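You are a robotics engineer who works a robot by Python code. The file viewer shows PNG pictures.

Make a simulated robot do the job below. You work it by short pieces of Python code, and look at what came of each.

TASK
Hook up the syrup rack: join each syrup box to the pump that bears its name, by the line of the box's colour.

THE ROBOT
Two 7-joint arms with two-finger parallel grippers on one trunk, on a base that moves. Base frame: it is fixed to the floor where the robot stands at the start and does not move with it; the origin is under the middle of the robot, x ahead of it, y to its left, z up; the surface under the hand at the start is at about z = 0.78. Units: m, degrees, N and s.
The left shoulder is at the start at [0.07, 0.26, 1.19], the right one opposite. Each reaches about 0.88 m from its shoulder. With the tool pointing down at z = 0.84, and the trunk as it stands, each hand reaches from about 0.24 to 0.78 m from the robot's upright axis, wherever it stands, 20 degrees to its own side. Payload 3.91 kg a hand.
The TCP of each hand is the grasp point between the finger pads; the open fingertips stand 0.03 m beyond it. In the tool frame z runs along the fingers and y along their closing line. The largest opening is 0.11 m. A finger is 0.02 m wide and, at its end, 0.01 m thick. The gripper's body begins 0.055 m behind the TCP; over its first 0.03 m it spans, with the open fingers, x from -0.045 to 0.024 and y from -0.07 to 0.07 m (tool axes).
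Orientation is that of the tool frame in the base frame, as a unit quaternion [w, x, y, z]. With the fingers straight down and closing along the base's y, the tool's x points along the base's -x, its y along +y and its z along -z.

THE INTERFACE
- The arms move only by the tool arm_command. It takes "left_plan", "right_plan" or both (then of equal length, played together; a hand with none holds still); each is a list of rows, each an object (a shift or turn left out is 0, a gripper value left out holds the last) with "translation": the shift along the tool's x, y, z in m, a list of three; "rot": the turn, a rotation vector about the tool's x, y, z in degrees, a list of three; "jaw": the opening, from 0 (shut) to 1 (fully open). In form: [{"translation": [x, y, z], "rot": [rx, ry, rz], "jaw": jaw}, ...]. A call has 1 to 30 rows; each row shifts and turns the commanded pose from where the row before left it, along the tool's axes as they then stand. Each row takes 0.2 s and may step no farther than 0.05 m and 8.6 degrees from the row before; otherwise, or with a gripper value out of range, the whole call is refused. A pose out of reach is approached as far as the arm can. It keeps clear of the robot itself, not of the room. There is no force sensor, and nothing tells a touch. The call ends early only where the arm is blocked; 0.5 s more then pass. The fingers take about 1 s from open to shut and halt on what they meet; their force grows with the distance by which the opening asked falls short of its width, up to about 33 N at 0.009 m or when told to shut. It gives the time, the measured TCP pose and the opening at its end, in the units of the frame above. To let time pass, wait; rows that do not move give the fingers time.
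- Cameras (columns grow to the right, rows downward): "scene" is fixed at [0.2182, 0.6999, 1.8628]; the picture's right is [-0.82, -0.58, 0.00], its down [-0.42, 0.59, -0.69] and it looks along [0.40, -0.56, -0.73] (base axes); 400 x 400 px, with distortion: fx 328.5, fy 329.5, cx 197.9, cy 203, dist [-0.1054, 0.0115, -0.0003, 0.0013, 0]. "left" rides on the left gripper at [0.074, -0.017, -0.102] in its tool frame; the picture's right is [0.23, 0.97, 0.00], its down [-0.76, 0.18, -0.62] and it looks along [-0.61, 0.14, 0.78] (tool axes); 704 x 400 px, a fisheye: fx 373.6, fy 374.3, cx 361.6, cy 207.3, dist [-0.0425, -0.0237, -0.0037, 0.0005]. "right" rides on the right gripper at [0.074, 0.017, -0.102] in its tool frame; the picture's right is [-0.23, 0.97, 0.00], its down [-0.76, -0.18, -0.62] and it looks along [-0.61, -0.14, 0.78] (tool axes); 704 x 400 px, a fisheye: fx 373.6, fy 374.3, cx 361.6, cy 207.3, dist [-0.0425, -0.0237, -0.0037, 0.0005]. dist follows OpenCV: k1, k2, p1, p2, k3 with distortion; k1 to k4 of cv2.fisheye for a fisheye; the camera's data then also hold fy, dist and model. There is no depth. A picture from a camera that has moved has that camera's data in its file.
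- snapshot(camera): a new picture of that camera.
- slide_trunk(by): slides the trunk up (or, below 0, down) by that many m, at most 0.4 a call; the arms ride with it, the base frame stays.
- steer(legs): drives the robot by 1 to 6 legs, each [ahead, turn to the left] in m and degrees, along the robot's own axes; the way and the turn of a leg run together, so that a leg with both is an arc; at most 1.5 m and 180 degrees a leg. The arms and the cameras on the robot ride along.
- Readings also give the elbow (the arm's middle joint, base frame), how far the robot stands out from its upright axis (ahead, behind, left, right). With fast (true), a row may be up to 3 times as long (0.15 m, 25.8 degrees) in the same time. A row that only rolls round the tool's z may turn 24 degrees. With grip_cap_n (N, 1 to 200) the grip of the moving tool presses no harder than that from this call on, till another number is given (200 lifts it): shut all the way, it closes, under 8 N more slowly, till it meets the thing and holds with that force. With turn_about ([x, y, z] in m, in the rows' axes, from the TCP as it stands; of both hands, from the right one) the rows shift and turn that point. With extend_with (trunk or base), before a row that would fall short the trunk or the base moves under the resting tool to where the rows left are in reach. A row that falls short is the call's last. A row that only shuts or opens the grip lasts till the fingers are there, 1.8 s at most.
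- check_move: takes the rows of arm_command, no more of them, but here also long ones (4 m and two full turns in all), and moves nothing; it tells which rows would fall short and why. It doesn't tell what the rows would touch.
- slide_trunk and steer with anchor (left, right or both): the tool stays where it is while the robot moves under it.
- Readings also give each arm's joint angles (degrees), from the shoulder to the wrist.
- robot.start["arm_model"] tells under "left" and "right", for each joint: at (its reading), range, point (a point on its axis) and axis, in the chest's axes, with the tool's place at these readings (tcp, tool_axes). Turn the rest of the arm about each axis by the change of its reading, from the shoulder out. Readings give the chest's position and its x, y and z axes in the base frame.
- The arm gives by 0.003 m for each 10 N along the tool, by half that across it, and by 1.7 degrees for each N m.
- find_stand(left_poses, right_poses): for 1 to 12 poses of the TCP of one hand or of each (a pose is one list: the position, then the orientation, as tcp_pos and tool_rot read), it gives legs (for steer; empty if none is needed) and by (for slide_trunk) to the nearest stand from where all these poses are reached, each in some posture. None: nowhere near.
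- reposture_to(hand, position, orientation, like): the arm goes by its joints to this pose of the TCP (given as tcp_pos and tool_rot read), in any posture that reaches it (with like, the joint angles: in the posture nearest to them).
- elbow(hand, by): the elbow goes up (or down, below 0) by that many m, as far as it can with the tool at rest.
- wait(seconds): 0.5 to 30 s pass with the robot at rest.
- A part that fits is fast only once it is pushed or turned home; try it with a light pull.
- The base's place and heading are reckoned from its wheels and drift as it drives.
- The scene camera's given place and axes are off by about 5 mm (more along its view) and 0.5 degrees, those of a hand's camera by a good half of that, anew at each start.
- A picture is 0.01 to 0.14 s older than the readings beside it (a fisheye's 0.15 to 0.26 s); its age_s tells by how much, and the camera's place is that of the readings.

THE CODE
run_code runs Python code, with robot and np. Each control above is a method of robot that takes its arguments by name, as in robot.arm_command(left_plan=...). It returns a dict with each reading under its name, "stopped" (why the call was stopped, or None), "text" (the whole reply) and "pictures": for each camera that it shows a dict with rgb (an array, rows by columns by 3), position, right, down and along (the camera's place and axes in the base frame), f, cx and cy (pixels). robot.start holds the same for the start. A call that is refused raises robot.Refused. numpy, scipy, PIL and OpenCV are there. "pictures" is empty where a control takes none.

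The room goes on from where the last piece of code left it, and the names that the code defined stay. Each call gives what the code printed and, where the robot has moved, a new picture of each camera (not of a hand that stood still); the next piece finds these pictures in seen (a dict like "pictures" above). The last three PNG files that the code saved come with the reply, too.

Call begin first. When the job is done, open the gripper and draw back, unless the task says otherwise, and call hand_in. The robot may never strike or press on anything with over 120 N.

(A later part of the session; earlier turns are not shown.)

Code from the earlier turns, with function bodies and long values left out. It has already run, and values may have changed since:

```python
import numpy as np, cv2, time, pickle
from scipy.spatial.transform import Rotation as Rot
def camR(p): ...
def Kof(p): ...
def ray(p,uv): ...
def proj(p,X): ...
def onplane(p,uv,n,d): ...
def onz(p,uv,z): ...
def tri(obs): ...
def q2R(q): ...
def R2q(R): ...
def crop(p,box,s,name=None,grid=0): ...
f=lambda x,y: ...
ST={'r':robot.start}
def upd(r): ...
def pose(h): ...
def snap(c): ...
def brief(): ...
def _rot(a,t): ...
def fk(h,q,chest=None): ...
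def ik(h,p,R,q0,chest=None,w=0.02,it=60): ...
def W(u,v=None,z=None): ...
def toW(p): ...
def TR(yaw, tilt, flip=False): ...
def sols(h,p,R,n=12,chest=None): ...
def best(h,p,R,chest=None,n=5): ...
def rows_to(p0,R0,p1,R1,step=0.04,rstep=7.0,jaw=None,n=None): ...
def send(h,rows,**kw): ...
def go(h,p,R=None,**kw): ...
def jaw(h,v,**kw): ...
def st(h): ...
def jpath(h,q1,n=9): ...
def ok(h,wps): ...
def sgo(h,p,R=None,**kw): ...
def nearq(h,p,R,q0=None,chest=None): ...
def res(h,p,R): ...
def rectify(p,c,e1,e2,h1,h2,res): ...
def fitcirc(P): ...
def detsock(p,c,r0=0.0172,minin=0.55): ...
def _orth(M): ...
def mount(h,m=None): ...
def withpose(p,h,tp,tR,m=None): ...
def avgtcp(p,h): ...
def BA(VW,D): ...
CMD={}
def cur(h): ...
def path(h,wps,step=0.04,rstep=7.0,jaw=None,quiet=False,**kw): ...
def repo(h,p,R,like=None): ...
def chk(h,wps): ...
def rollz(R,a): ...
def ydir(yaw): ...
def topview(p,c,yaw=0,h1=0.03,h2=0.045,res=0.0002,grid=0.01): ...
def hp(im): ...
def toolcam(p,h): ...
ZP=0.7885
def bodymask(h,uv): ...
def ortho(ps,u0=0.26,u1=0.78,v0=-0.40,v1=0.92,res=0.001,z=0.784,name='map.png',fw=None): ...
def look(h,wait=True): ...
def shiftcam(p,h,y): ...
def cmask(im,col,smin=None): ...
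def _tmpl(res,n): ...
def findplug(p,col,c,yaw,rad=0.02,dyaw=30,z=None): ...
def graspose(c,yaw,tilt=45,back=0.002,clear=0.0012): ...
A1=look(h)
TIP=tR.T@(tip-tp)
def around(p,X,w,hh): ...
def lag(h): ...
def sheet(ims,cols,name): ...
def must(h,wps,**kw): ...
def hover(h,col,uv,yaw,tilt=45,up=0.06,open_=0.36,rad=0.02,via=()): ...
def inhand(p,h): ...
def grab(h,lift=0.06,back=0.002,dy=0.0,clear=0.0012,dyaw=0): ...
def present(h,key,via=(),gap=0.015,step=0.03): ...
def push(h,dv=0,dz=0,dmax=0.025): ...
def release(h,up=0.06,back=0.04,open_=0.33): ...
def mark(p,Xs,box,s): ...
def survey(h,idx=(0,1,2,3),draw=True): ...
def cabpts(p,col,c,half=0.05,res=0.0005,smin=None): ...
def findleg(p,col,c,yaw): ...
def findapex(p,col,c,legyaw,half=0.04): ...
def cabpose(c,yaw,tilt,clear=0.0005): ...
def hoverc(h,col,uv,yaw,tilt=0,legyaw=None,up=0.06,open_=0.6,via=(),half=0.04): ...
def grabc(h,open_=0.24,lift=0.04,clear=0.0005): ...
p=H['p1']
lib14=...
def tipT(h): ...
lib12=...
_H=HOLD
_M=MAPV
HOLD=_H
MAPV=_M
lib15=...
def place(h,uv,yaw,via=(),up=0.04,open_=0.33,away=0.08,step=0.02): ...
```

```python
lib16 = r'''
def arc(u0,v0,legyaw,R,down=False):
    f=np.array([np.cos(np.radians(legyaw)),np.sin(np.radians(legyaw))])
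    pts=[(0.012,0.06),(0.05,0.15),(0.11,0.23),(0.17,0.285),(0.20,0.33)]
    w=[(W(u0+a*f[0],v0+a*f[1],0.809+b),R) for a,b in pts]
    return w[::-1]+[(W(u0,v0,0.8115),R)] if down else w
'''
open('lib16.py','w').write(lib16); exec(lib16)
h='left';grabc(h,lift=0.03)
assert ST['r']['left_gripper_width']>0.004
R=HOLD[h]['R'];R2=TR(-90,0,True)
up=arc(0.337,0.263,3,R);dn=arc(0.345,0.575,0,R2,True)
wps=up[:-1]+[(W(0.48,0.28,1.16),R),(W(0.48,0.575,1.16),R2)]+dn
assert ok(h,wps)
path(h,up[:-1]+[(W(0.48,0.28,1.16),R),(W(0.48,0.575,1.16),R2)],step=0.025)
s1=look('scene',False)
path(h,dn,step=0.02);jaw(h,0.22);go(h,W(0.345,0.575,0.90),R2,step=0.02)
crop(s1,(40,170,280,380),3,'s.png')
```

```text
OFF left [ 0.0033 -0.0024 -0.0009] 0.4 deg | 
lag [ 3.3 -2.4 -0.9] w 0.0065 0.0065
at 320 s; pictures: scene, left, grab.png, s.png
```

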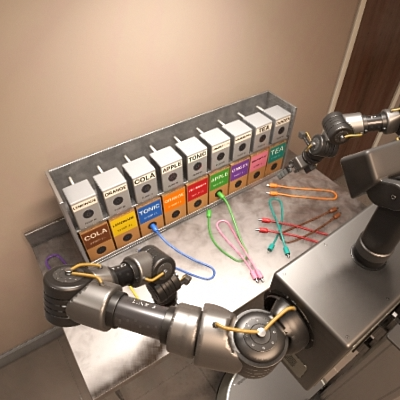

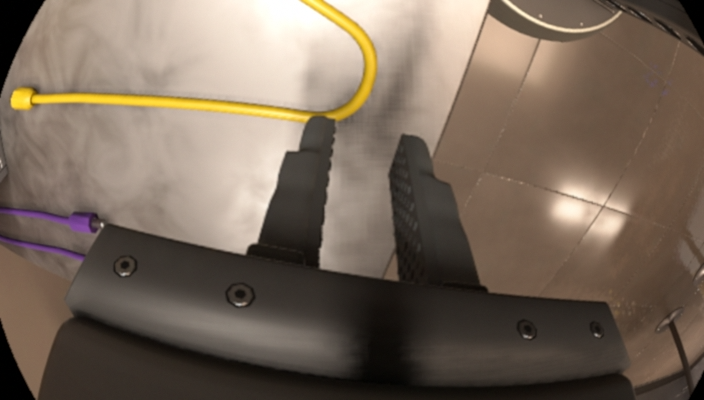

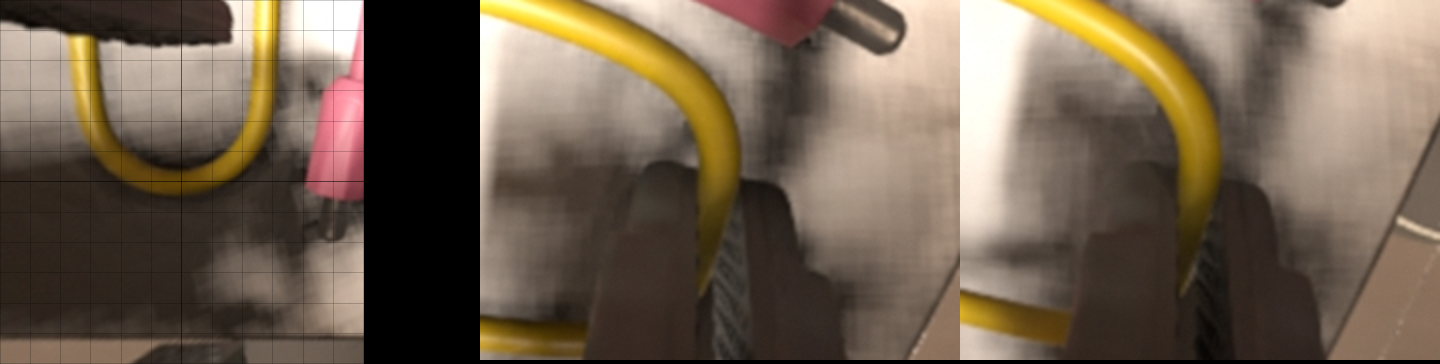

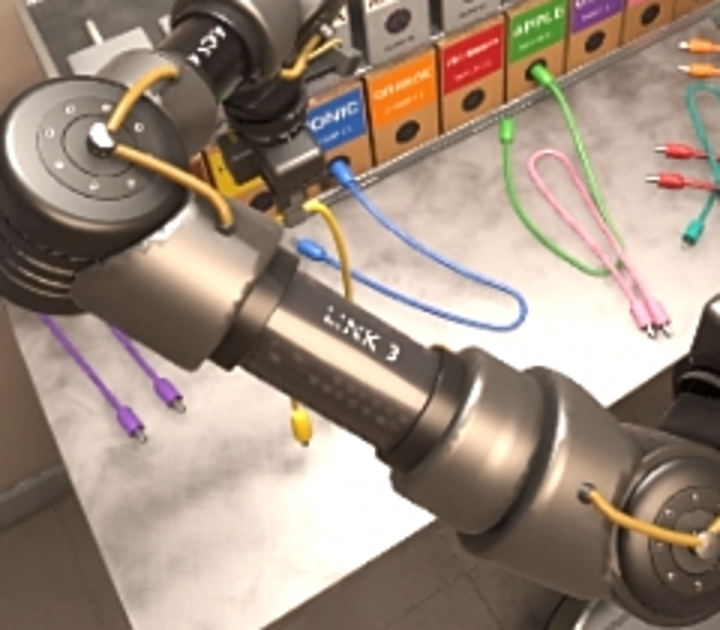

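```python
lib17 = r'''
def path(h,wps,step=0.04,rstep=7.0,jaw=None,quiet=False,**kw):
    p,R=cur(h);p00=p;rows=[]
    for p1,R1 in wps:
        if R1 is None: R1=R
        rows+=rows_to(p,R,np.array(p1,float),R1,step,rstep,jaw);p,R=np.array(p1,float),R1
    CMD.pop(h,None)
    r=send(h,rows,**kw)
    pp,RR=pose(h); e=np.linalg.norm(pp-p); rv=Rot.from_matrix(RR@R.T).as_rotvec(); a=np.degrees(np.linalg.norm(rv))
    head=r['text'].split('clock')[0].strip()
    if not r['stopped'] and not head and e<0.012 and a<4:
        al=0 if (quiet or e>0.006 or step<0.009) else 0.4
        CMD[h]=(p+al*(pp-p),Rot.from_rotvec(0.6*al*rv).as_matrix()@R)
    if (e>0.004 or a>1.5 or head) and not quiet: print('OFF',h,toW(pp-p),round(a,1),'deg |',head[:300])
    return r
'''
open('lib17.py','w').write(lib17); exec(lib17)
go('left',W(0.45,0.55,1.0),TR(-30,15,True))
survey('left',(2,3,0,1))
```

```text
at 330 s; pictures: scene, left, map.png
```

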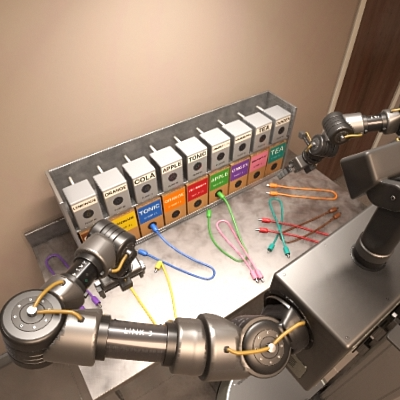

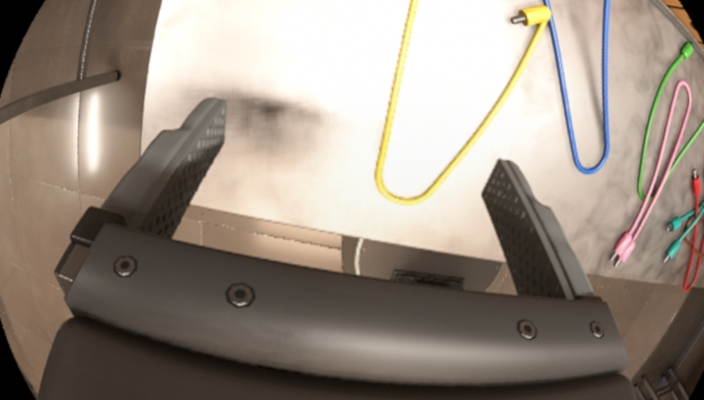

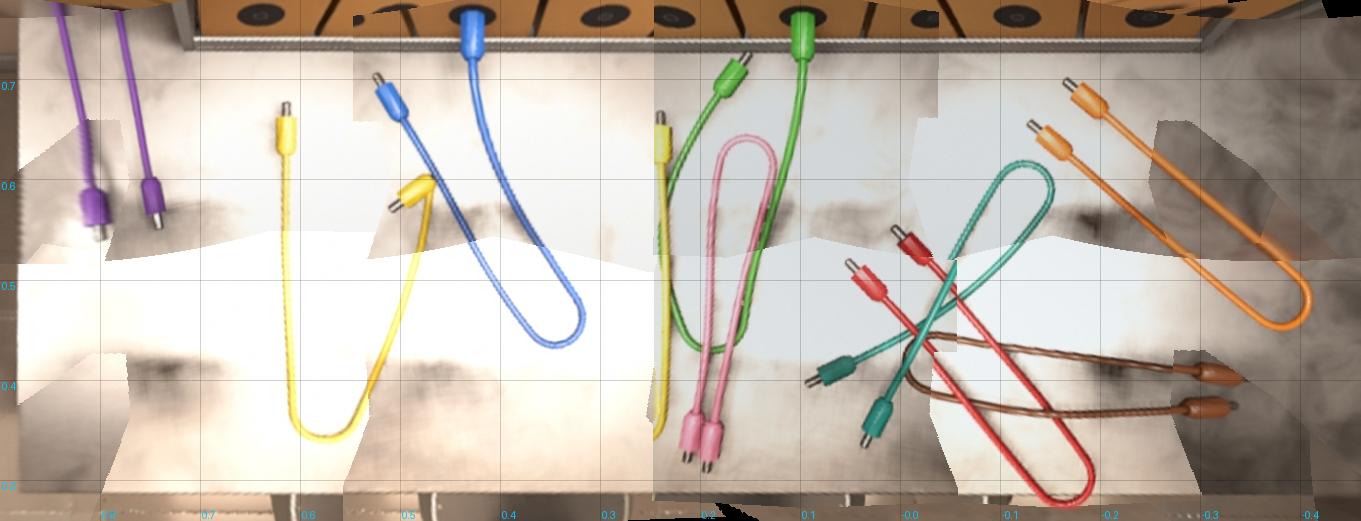

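```python
go('left',W(0.57,0.51,0.90),TR(0,40,True))
ims=[]
for i in range(5):
    q=look('left');ims.append(topview(q,W(0.59,0.49,ZP),0,0.04,0.05,0.0003))
sheet(ims,5,'l.png');print(ST['r']['clock'])
```

```text
334.3
at 334 s; pictures: scene, left, l.png
```

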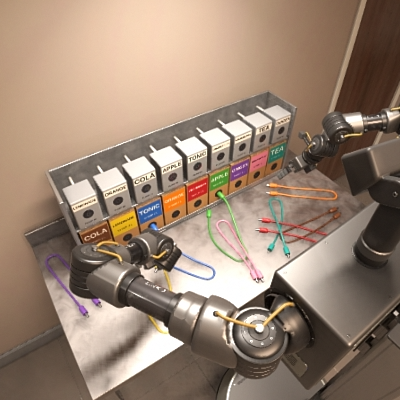

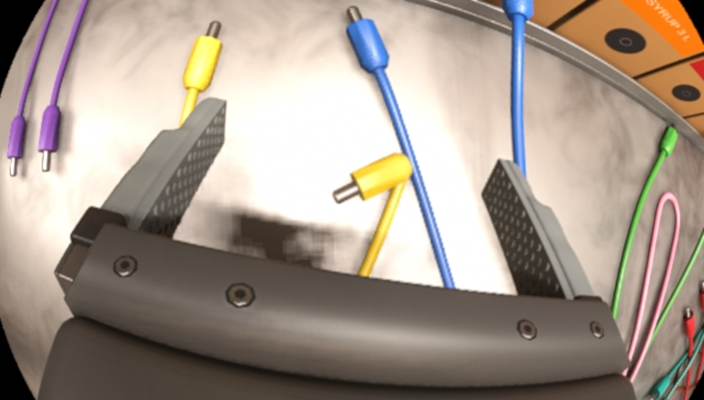

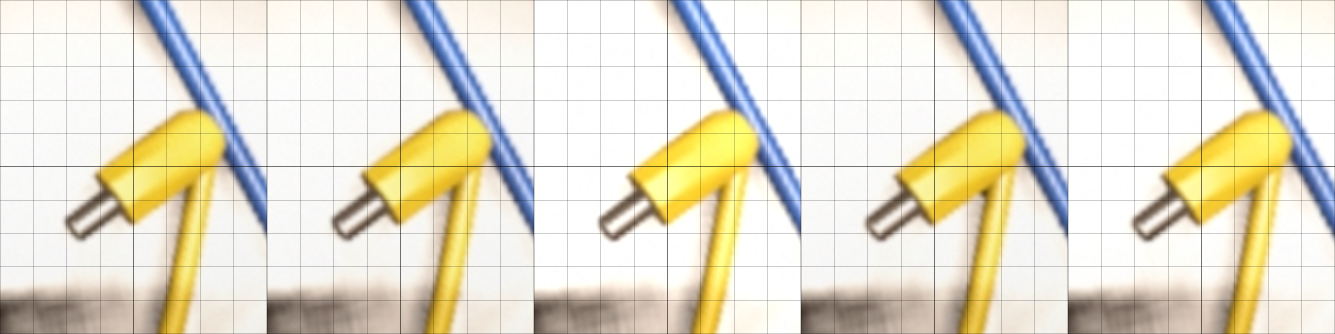

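```python
go('left',W(0.52,0.62,1.02),TR(0,30,True))
go('right',W(0.47,-0.02,0.93),TR(0,25,True));q=look('right')
topview(q,W(0.44,-0.03,0.787),0,0.15,0.10,0.00025,0).save('r.png')
```

```text
at 338 s; pictures: scene, right, left, r.png
```

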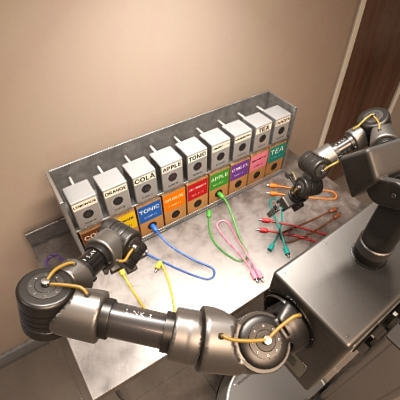

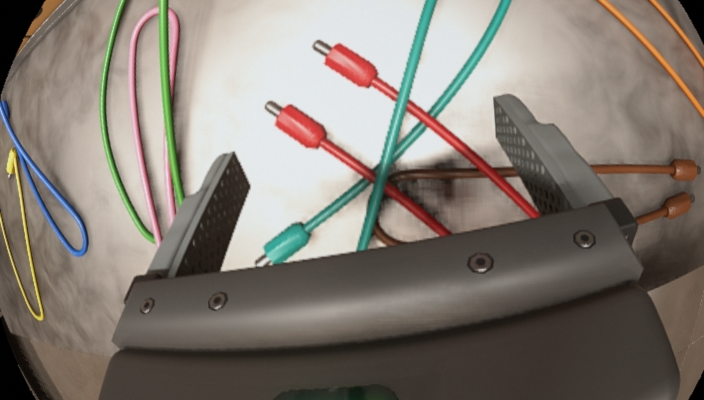

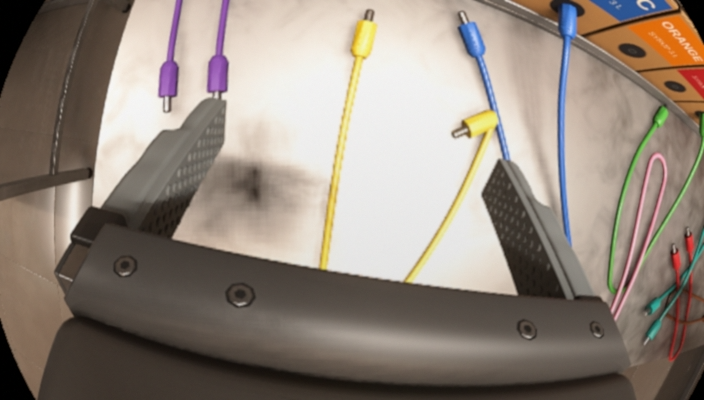

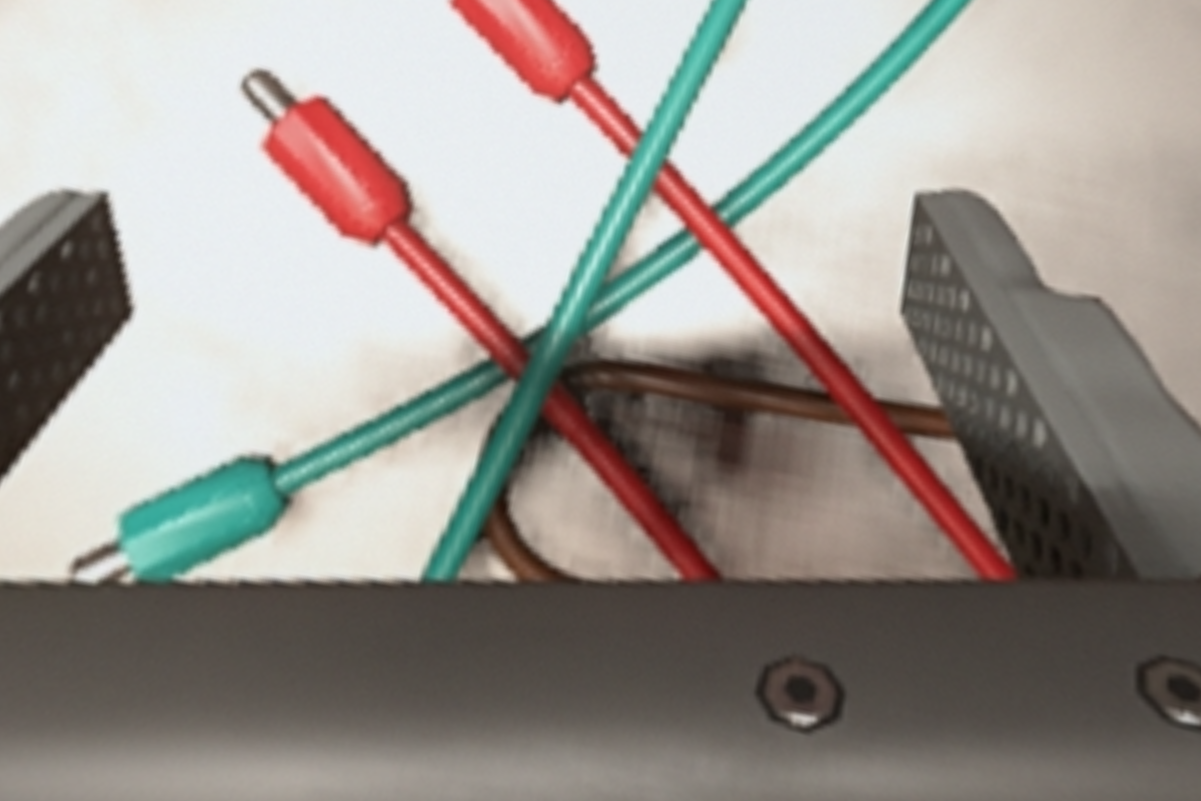

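```python
go('right',W(0.50,-0.15,1.02),TR(0,25,True))
h='left'
hoverc(h,'blue',(0.436,0.345),-68,0,legyaw=22,via=[(W(0.47,0.42,0.97),TR(-30,20,True))],open_=0.4)
grabc(h,lift=0.02)
R=TR(-85,0,True)
must(h,[(W(0.415,0.44,0.83),R),(W(0.415,0.44,0.8115),R)],step=0.015);jaw(h,0.22);go(h,W(0.42,0.44,0.90),R,step=0.02)
go(h,W(0.50,0.46,1.02),TR(-20,25,True),jaw=1.0)
```

```text
cable [0.4355 0.3346 0.783 ] -68
lag [ 0.6  0.1 -0.3] w 0.0064 0.0064
at 355 s; pictures: scene, right, left, hov.png, grab.png
```

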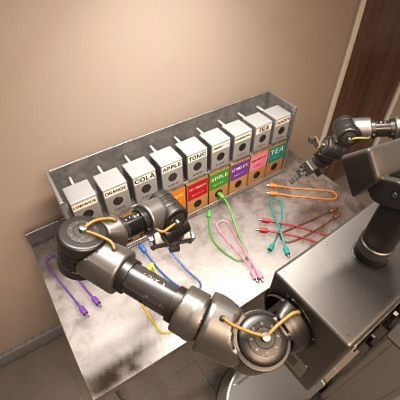

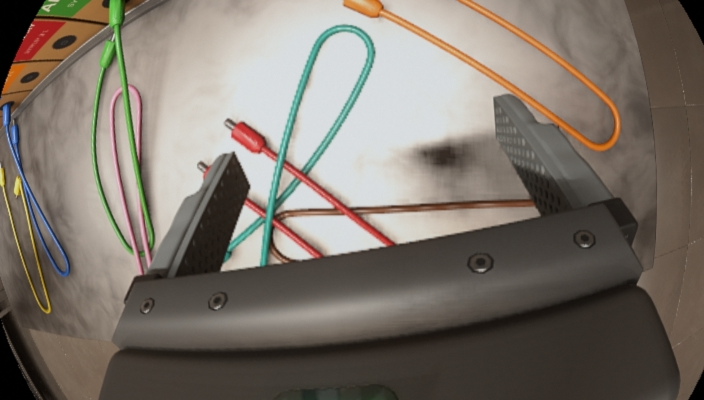

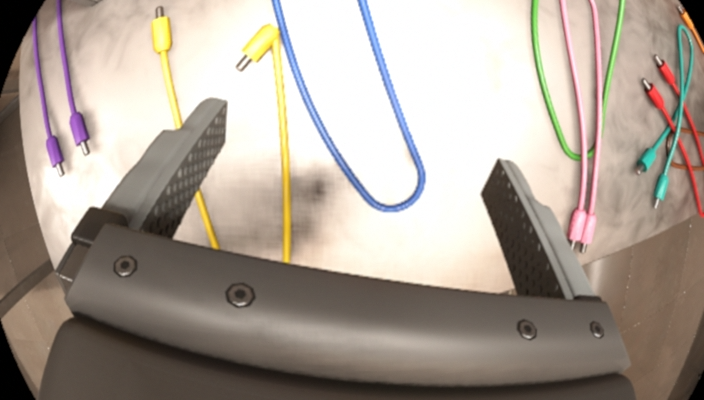

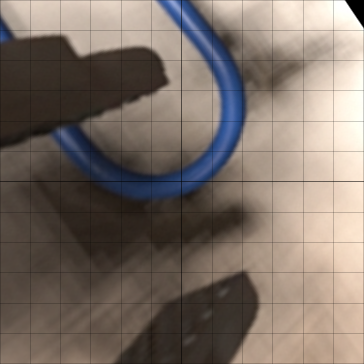

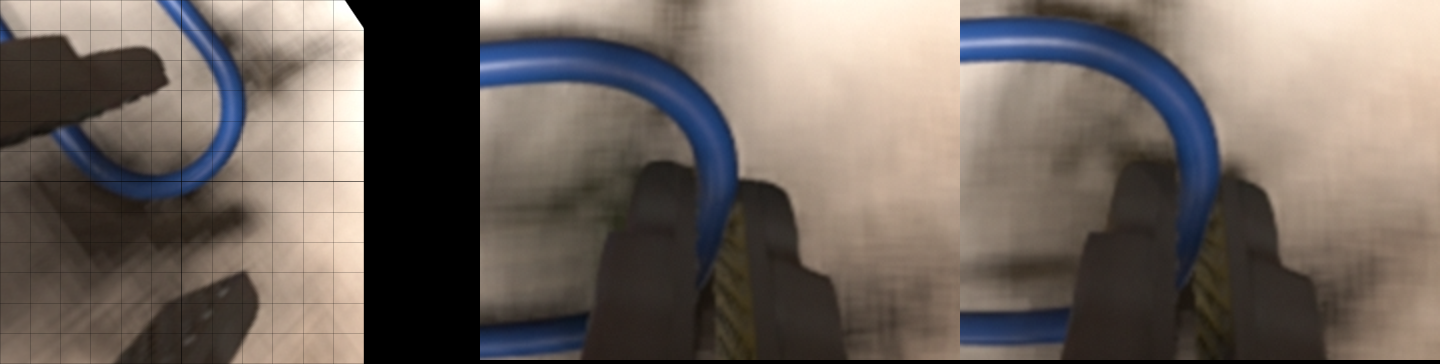

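```python
go('left',W(0.52,0.68,1.05),TR(0,30,True))
h='right'
for y0,y1 in((-43,-80),(137,100)):
    R0=TR(y0,0,True);R1=TR(y1,0,True)
    wps=[(W(0.48,-0.3,0.97),TR(y0/2,10,True)),(W(0.46,-0.39,0.81),R0),(W(0.56,-0.27,1.12),R0),(W(0.48,-0.1,1.16),TR((y0+y1)/2,0,True)),(W(0.48,0.29,1.16),R1),(W(0.55,0.31,1.13),R1),(W(0.46,0.29,1.04),R1),(W(0.35,0.28,0.812),R1)]
    print(y0,ok(h,wps))
```

```text
-43 True
CHK right hand would fall short: row 5, 6, 7, 8, 9 (row 5: joint 3, 7 at its end (1 is at the shoulder); short by 0.04 m and 16.0 degrees; another posture of the arm reaches the last pose; with extend_with the robot looks for a place 
137 False
at 357 s; pictures: scene, left
```

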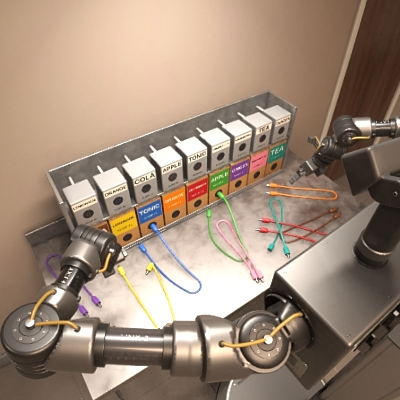

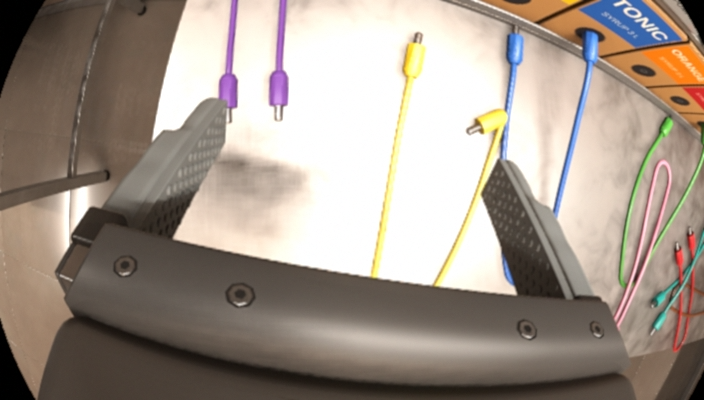

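```python
hoverc(h,'orange',(0.462,-0.395),-43,0,legyaw=47,via=[(W(0.48,-0.3,0.97),TR(-20,10,True))],open_=0.45)
grabc(h,lift=0.02);st(h)
```

```text
cable [ 0.4641 -0.3981  0.783 ] -43
lag [ 0.4 -0.   0.4] w 0.0068 0.0068
right W [ 0.4641 -0.3986  0.8301] zdir [ 0.0004  0.002  -1.    ] w 0.0068 q [77.1, 58.7, -118.2, 47.7, -54.8, 19.8, -48.8] elb [ 0.28 -0.29  1.21] chest 1.2721
at 365 s; pictures: scene, right, hov.png, grab.png
```

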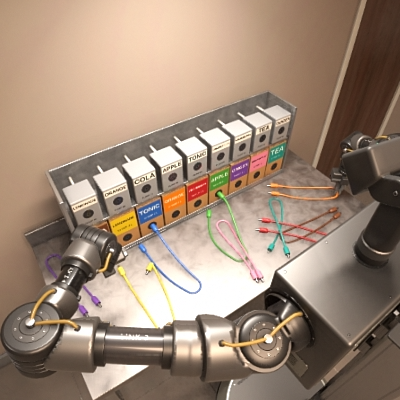

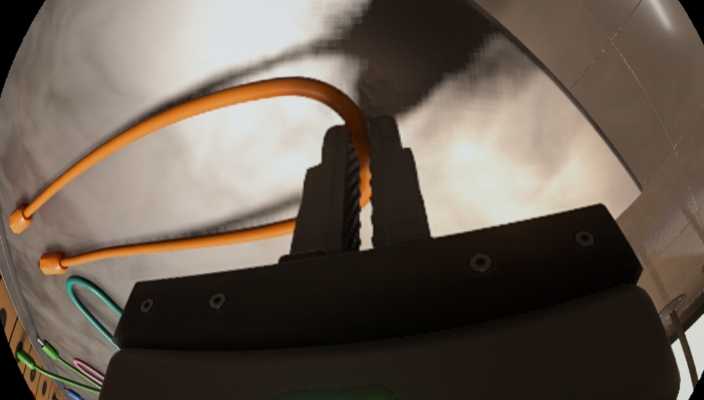

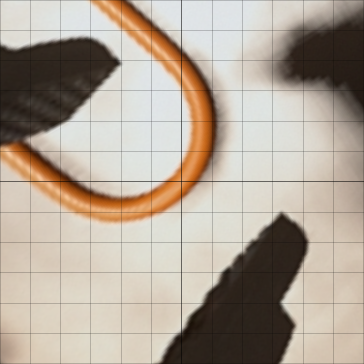

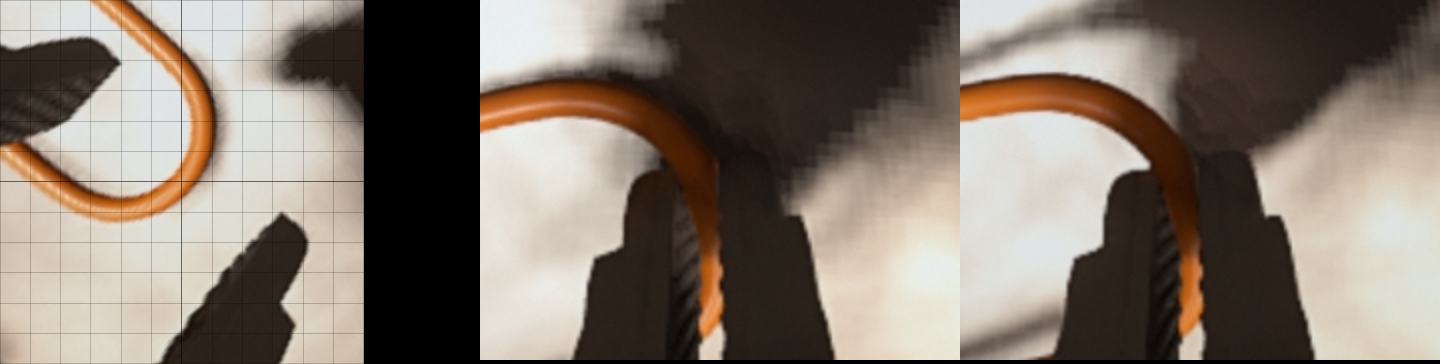

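```python
go('left',W(0.56,0.66,1.03),TR(-80,75,True))
R0=HOLD[h]['R'];R1=TR(-83,0,True)
up=arc(0.464,-0.398,47,R0)
wps=up[:-1]+[(W(0.56,-0.26,1.17),R0),(W(0.52,-0.05,1.18),TR(-65,0,True)),(W(0.52,0.30,1.18),R1),(W(0.57,0.31,1.165),R1)]
dn=[(W(0.55,0.305,1.125),R1),(W(0.48,0.30,1.075),R1),(W(0.41,0.295,0.99),R1),(W(0.355,0.29,0.89),R1),(W(0.33,0.29,0.83),R1),(W(0.33,0.29,0.8115),R1)]
assert ok(h,wps+dn)
path(h,wps,step=0.025);a=look('left');s1=look('scene',False);st(h)
sheet([crop(a,(150,0,550,300),1.8,None,50),crop(s1,(110,150,290,330),3,None,20)],2,'s.png')
```

```text
right W [0.57   0.3119 1.1676] zdir [ 0.0027  0.0007 -1.    ] w 0.0067 q [121.2, -14.9, -124.8, 58.1, -68.6, 47.7, 66.7] elb [0.38 0.14 1.44] chest 1.2714
at 381 s; pictures: scene, right, left, s.png
```

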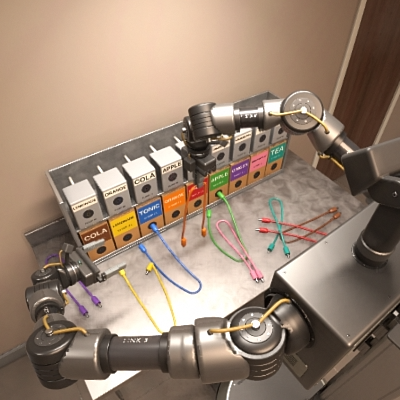

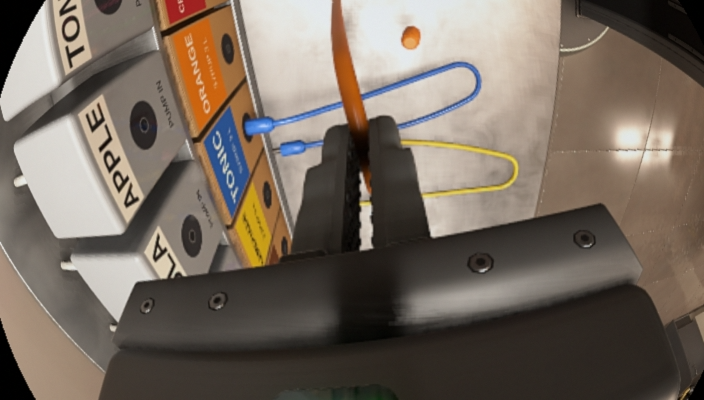

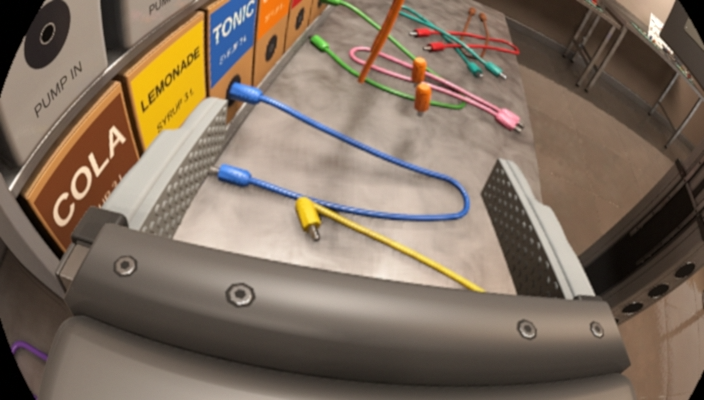

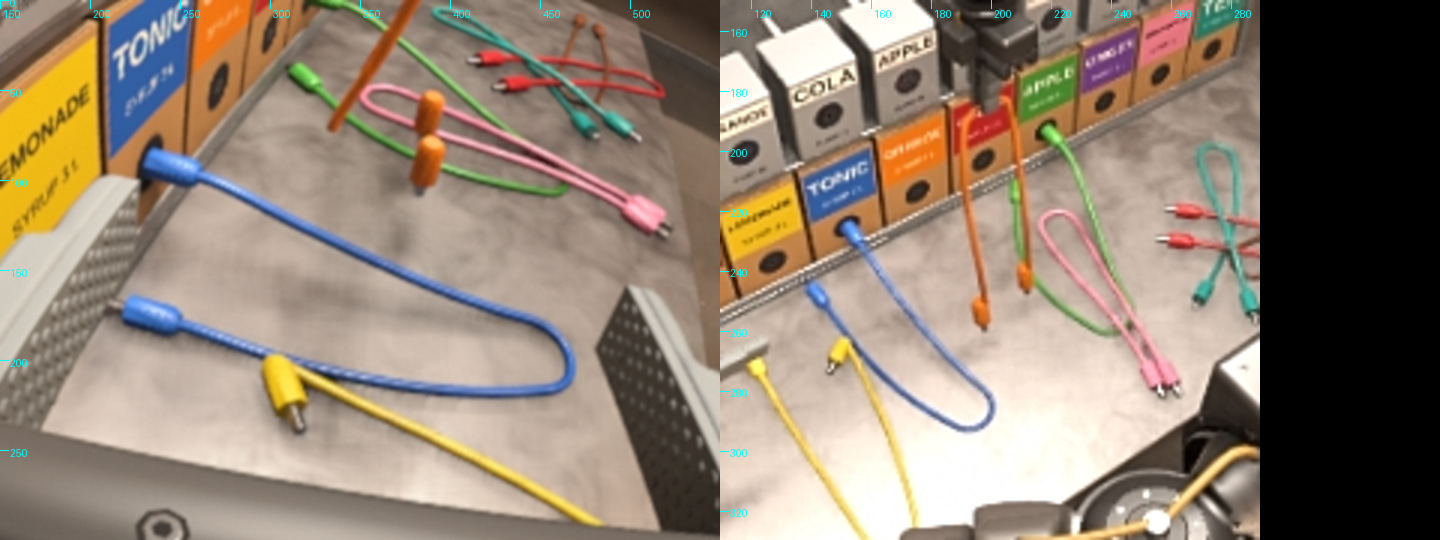

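```python
for a_,b_ in(((389,92),(197,253)),((388,62),(211.5,241))): print(toW(tri([(a,a_),(s1,b_)])[0]))
dn=[(W(0.615,0.315,1.145),R1),(W(0.58,0.31,1.12),R1),(W(0.50,0.305,1.08),R1),(W(0.42,0.30,1.01),R1),(W(0.36,0.295,0.92),R1),(W(0.325,0.29,0.84),R1),(W(0.32,0.29,0.8115),R1)]
if not ok(h,dn): dn=dn[1:]
assert ok(h,dn)
path(h,dn[:1],step=0.005);upd(robot.wait(seconds=4))
path(h,dn[1:],step=0.015);jaw(h,0.22);go(h,W(0.33,0.28,0.90),R1,step=0.02)
go(h,W(0.42,0.12,1.0),TR(-30,15,True),jaw=1.0)
go('left',W(0.55,0.6,1.03),TR(-20,35,True))
survey('left',(3,2),False);survey('right',(1,0,3,2))
```

```text
[0.5491 0.3427 0.8422]
[0.5647 0.2667 0.8425]
CHK right hand would fall short: row 1 (row 1: the arm would meet the robot's body; short by 0.009 m and 0.0 degrees; another posture of the arm reaches the last pose; with extend_with the robot looks for a place from which the rows a
OFF right [ 0.0048 -0.     -0.0007] 0.3 deg |
at 416 s; pictures: scene, right, left, map.png
```

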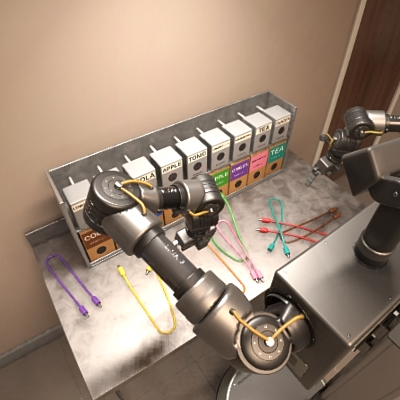

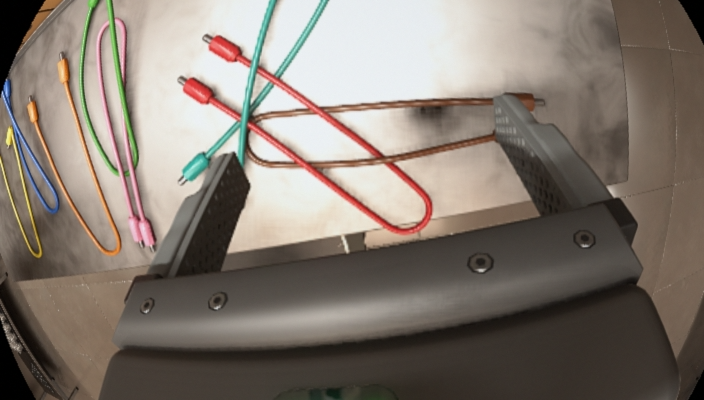

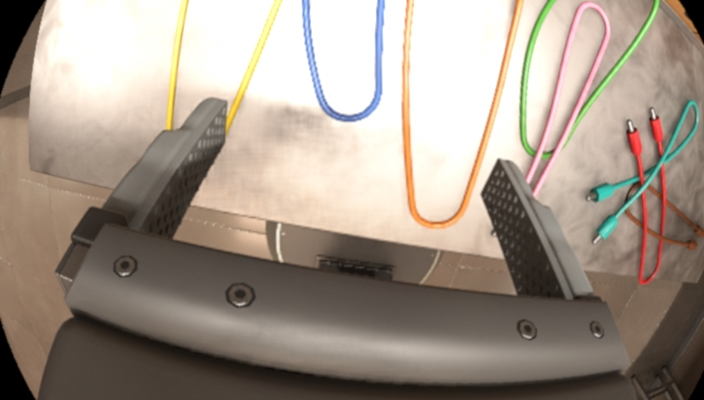

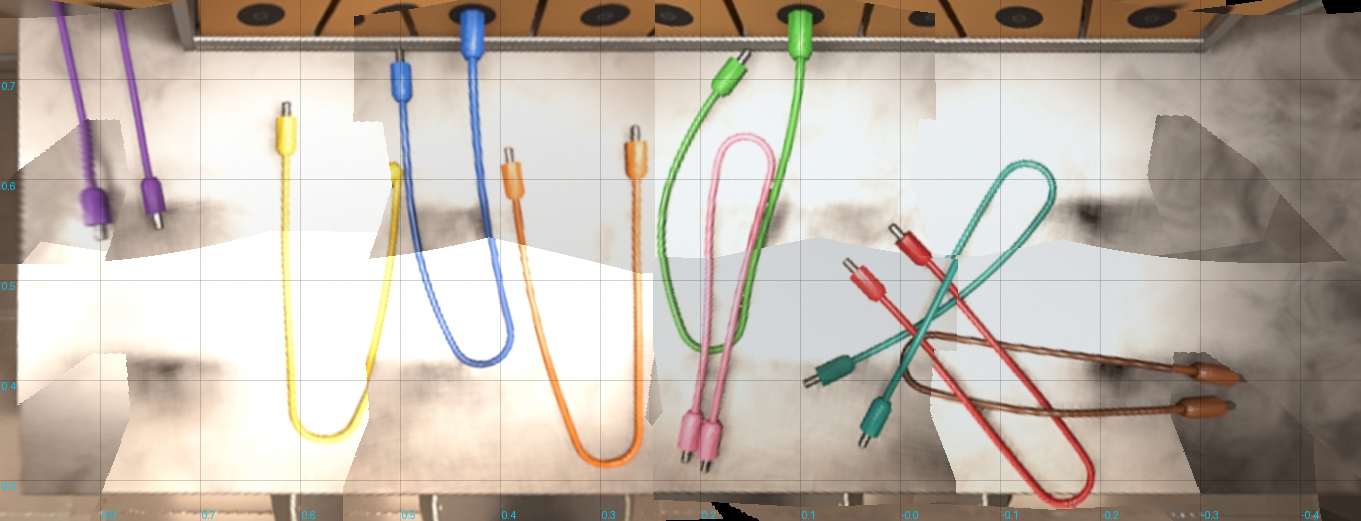

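```python
h='left'
hover(h,'orange',(0.62,0.263),0,via=[(W(0.54,0.34,0.96),TR(0,40,True))])
if HOLD[h]['score']>0.7:
    grab(h,lift=0.05);present(h,('b',3),step=0.02)
```

```text
plug [0.622  0.2675 0.7885] 1.5 0.75
grip w 0.018 lag [ 2.3  0.2 -0. ] centre in tool [-0.005   0.0015  0.0224] dyaw 0.1 score 0.64
lifted w 0.018
w 0.018 lag [ 0.7 -0.6  0.4] socket seen [ 0.  -0.1 -1. ] tip-socket [-14.2   0.    0.5]
at 426 s; pictures: scene, left, grab.png, pre.png
```

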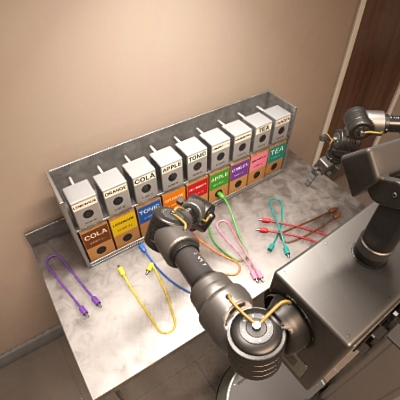

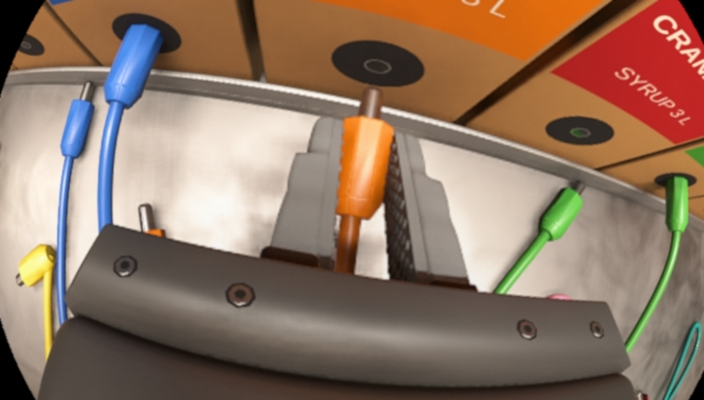

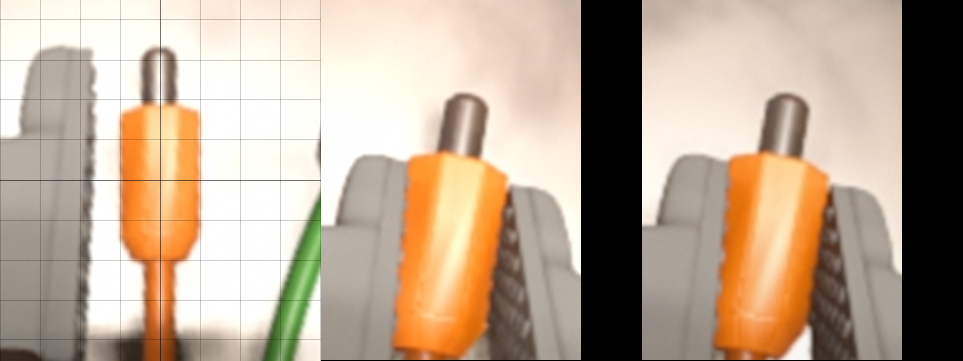

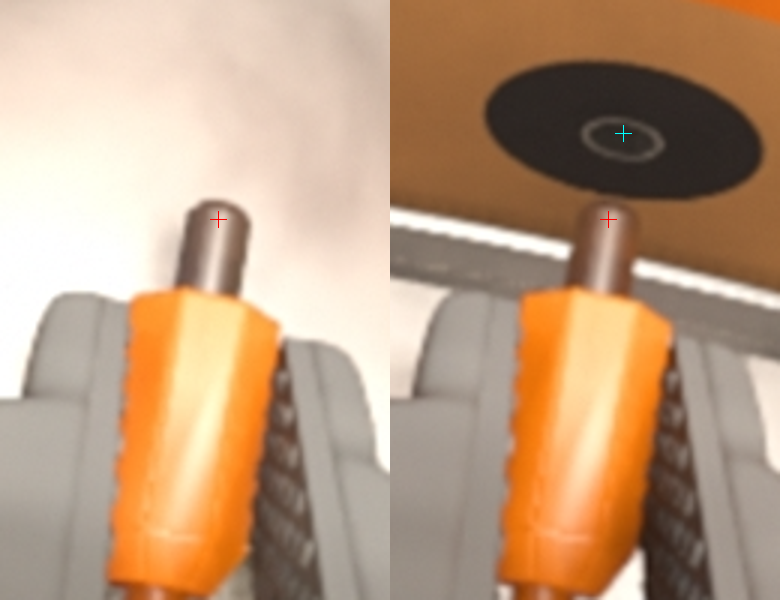

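```python
lib18 = r'''
def pintip(h,p,T0,tilt=45,rng=0.007):
    """pin tip in the tool frame from the picture taken over the bright table"""
    t=np.radians(tilt);a=np.array([np.cos(t),0,np.sin(t)]);q=withpose(p,h,np.zeros(3),np.eye(3));res=0.0001
    im,_=rectify(q,T0,np.array([0,1.,0]),-a,0.009,0.016,res);g=cv2.GaussianBlur(im.astype(np.float32).mean(2),(0,0),2)
    cy,cx=160,90;pr=g[:,cx-20:cx+21].mean(1);d=np.r_[np.zeros(8),pr[:-16]-pr[16:],np.zeros(8)]
    k=int(rng/res);j=cy-k+d[cy-k:cy+k].argmax()
    rows=g[j+25:j+70].mean(0);e=np.r_[np.zeros(6),rows[:-12]-rows[12:],np.zeros(6)]
    sc=[e[c-w]-e[c+w] for c in range(cx-25,cx+26) for w in range(40,50)];c=cx-25+int(np.argmax(sc))//10
    return T0+a*(cy-j)*res+np.array([0,(c-cx)*res,0])
_grab=grab
def grab(h,**kw):
    _grab(h,**kw);H=HOLD[h];H.pop('T',None);T0=tipT(h);H['T']=pintip(h,H['p1'],T0,H['tilt']);print('tip',H['T'],'shift',((H['T']-T0)*1000).round(1))
'''
open('lib18.py','w').write(lib18); exec(lib18)
print(pintip('right',A1,TIP+[0.002,0,0.002]),TIP)
H=HOLD[h];T0=tipT(h);H['T']=pintip(h,H['p1'],T0);print(T0,H['T'])
present(h,('b',3),step=0.02)
```

```text
[0.0208 0.0001 0.0486] [0.0209 0.0007 0.0487]
[ 0.0177 -0.0002  0.0451] [ 0.0197 -0.0001  0.0472]
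w 0.018 lag [-0.2  0.5  0.2] socket seen [-0.  -0.1  0.2] tip-socket [-15.5   0.5  -0.2]
at 428 s; pictures: scene, left, pre.png
```

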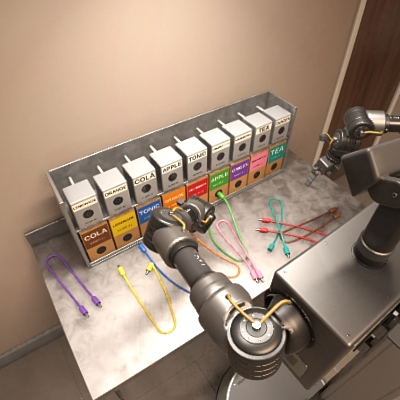

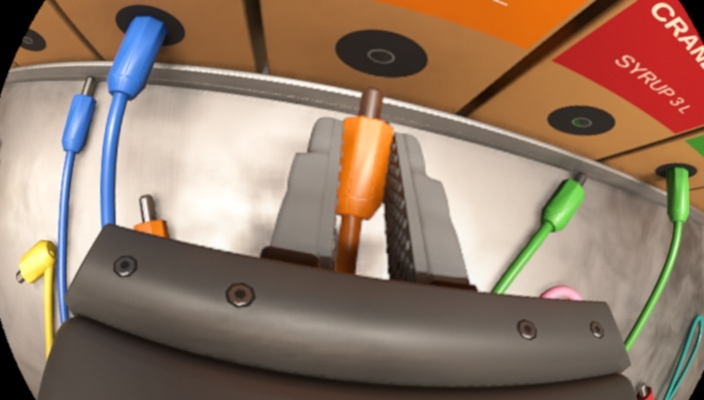

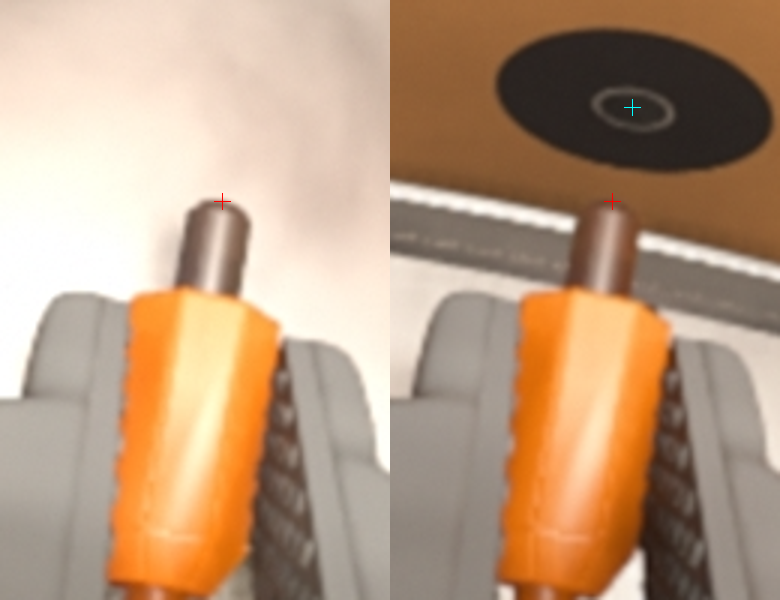

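```python
lib19 = r'''
def autopush(h,dz=0,extra=0):
    H=HOLD[h];dv=toW(cur(h)[0]-H['Pin'])[1]+H.get('dv',0)+extra;print('dv',round(dv*1000,1));assert abs(dv)<0.004
    return push(h,dv,dz)
'''
open('lib19.py','w').write(lib19); exec(lib19)
autopush(h)
```

```text
dv -0.4
at 10 mm lag [-2.9  1.6 -0.5]
pushed lag [-6.8  0.2 -1.8] depth 18.2 | pulled lag [ 1.2  0.3 -2.2] depth 18.0 w 0.018
at 434 s; pictures: scene, left, push.png
```

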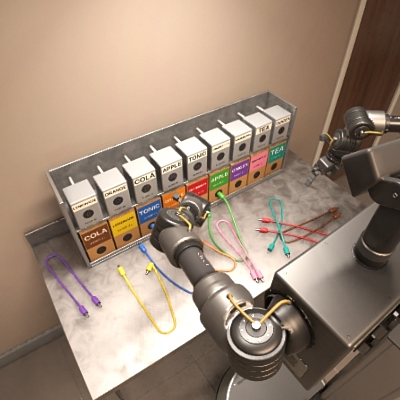

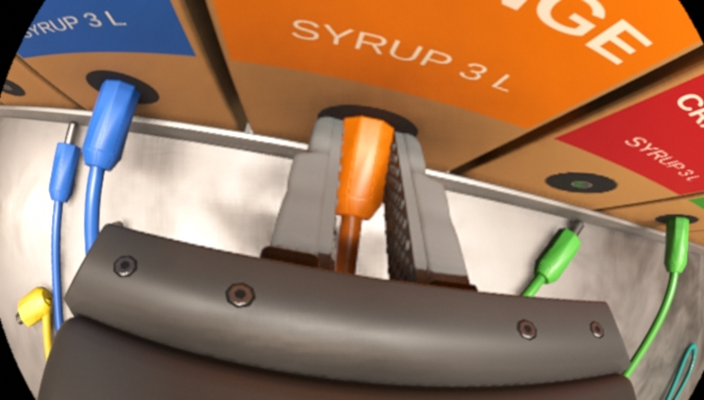

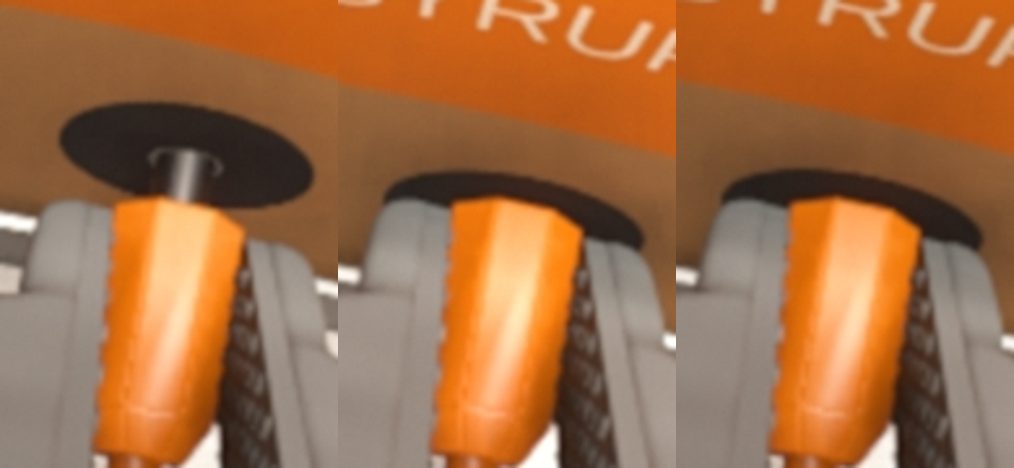

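```python
release('left');go('left',W(0.54,0.48,1.02),TR(-70,70,True),jaw=1.0)
h='right'
hoverc(h,'teal',(0.612,-0.135),55,0,legyaw=145,via=[(W(0.54,-0.15,0.98),TR(30,10,True))],open_=0.45)
grabc(h,lift=0.02);st(h)
```

```text
cable [ 0.6088 -0.1418  0.783 ] 55
lag [-0.5  1.5  1.1] w 0.0063 0.0063
right W [ 0.6077 -0.1395  0.8269] zdir [-0.0019 -0.0041 -1.    ] w 0.0063 q [83.2, 30.5, -126.9, 51.9, -53.1, 18.4, -114.3] elb [ 0.4  -0.15  1.21] chest 1.2718
at 447 s; pictures: scene, right, left, hov.png, grab.png
```

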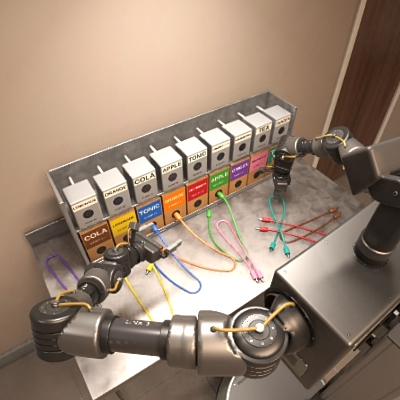

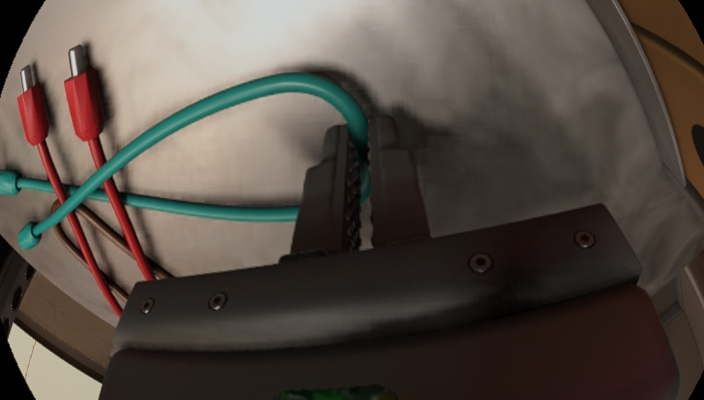

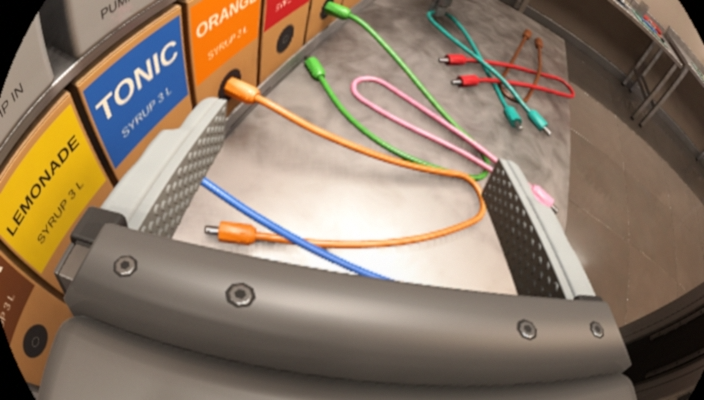

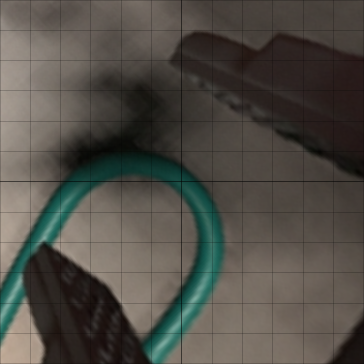

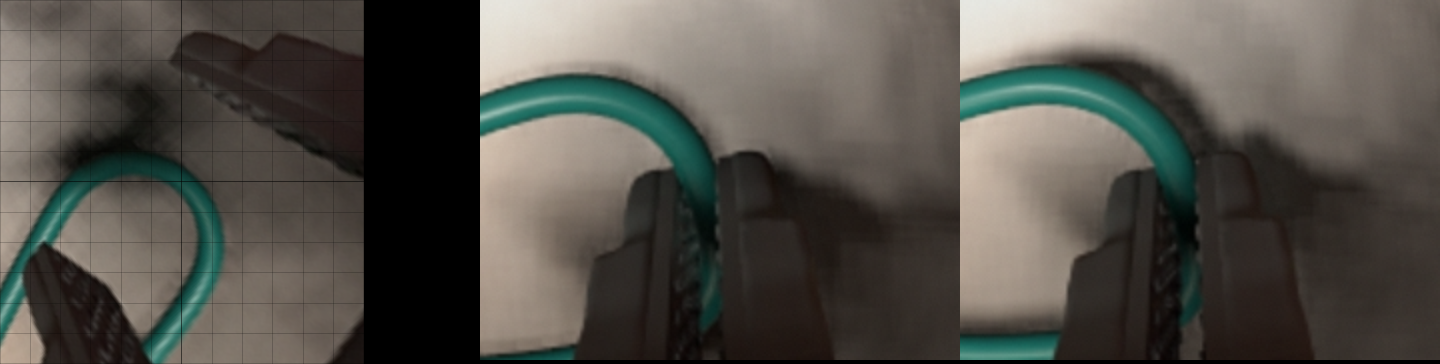

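```python
must(h,[(W(0.635,-0.21,0.87),TR(45,0,True)),(W(0.635,-0.33,0.93),TR(25,0,True))],step=0.012);st(h)
p=look('scene');crop(p,(220,130,360,280),5,'s.png')
```

```text
CHK right hand would fall short: row 4, 5 (row 4: joint 3 at its end (1 is at the shoulder); short by 0.025 m and 3.0 degrees; another posture of the arm reaches the last pose; with extend_with the robot looks for a place from which t
Traceback (most recent call last):
  File "code59", line 2, in <module>
    must(h,[(W(0.635,-0.21,0.87),TR(45,0,True)),(W(0.635,-0.33,0.93),TR(25,0,True))],step=0.012);st(h)
    ~~~~^^^^^^^^^^^^^^^^^^^^^^^^^^^^^^^^^^^^^^^^^^^^^^^^^^^^^^^^^^^^^^^^^^^^^^^^^^^^^^^^^^^^^^^^
RuntimeError: out of reach
at 447 s; pictures: scene
```

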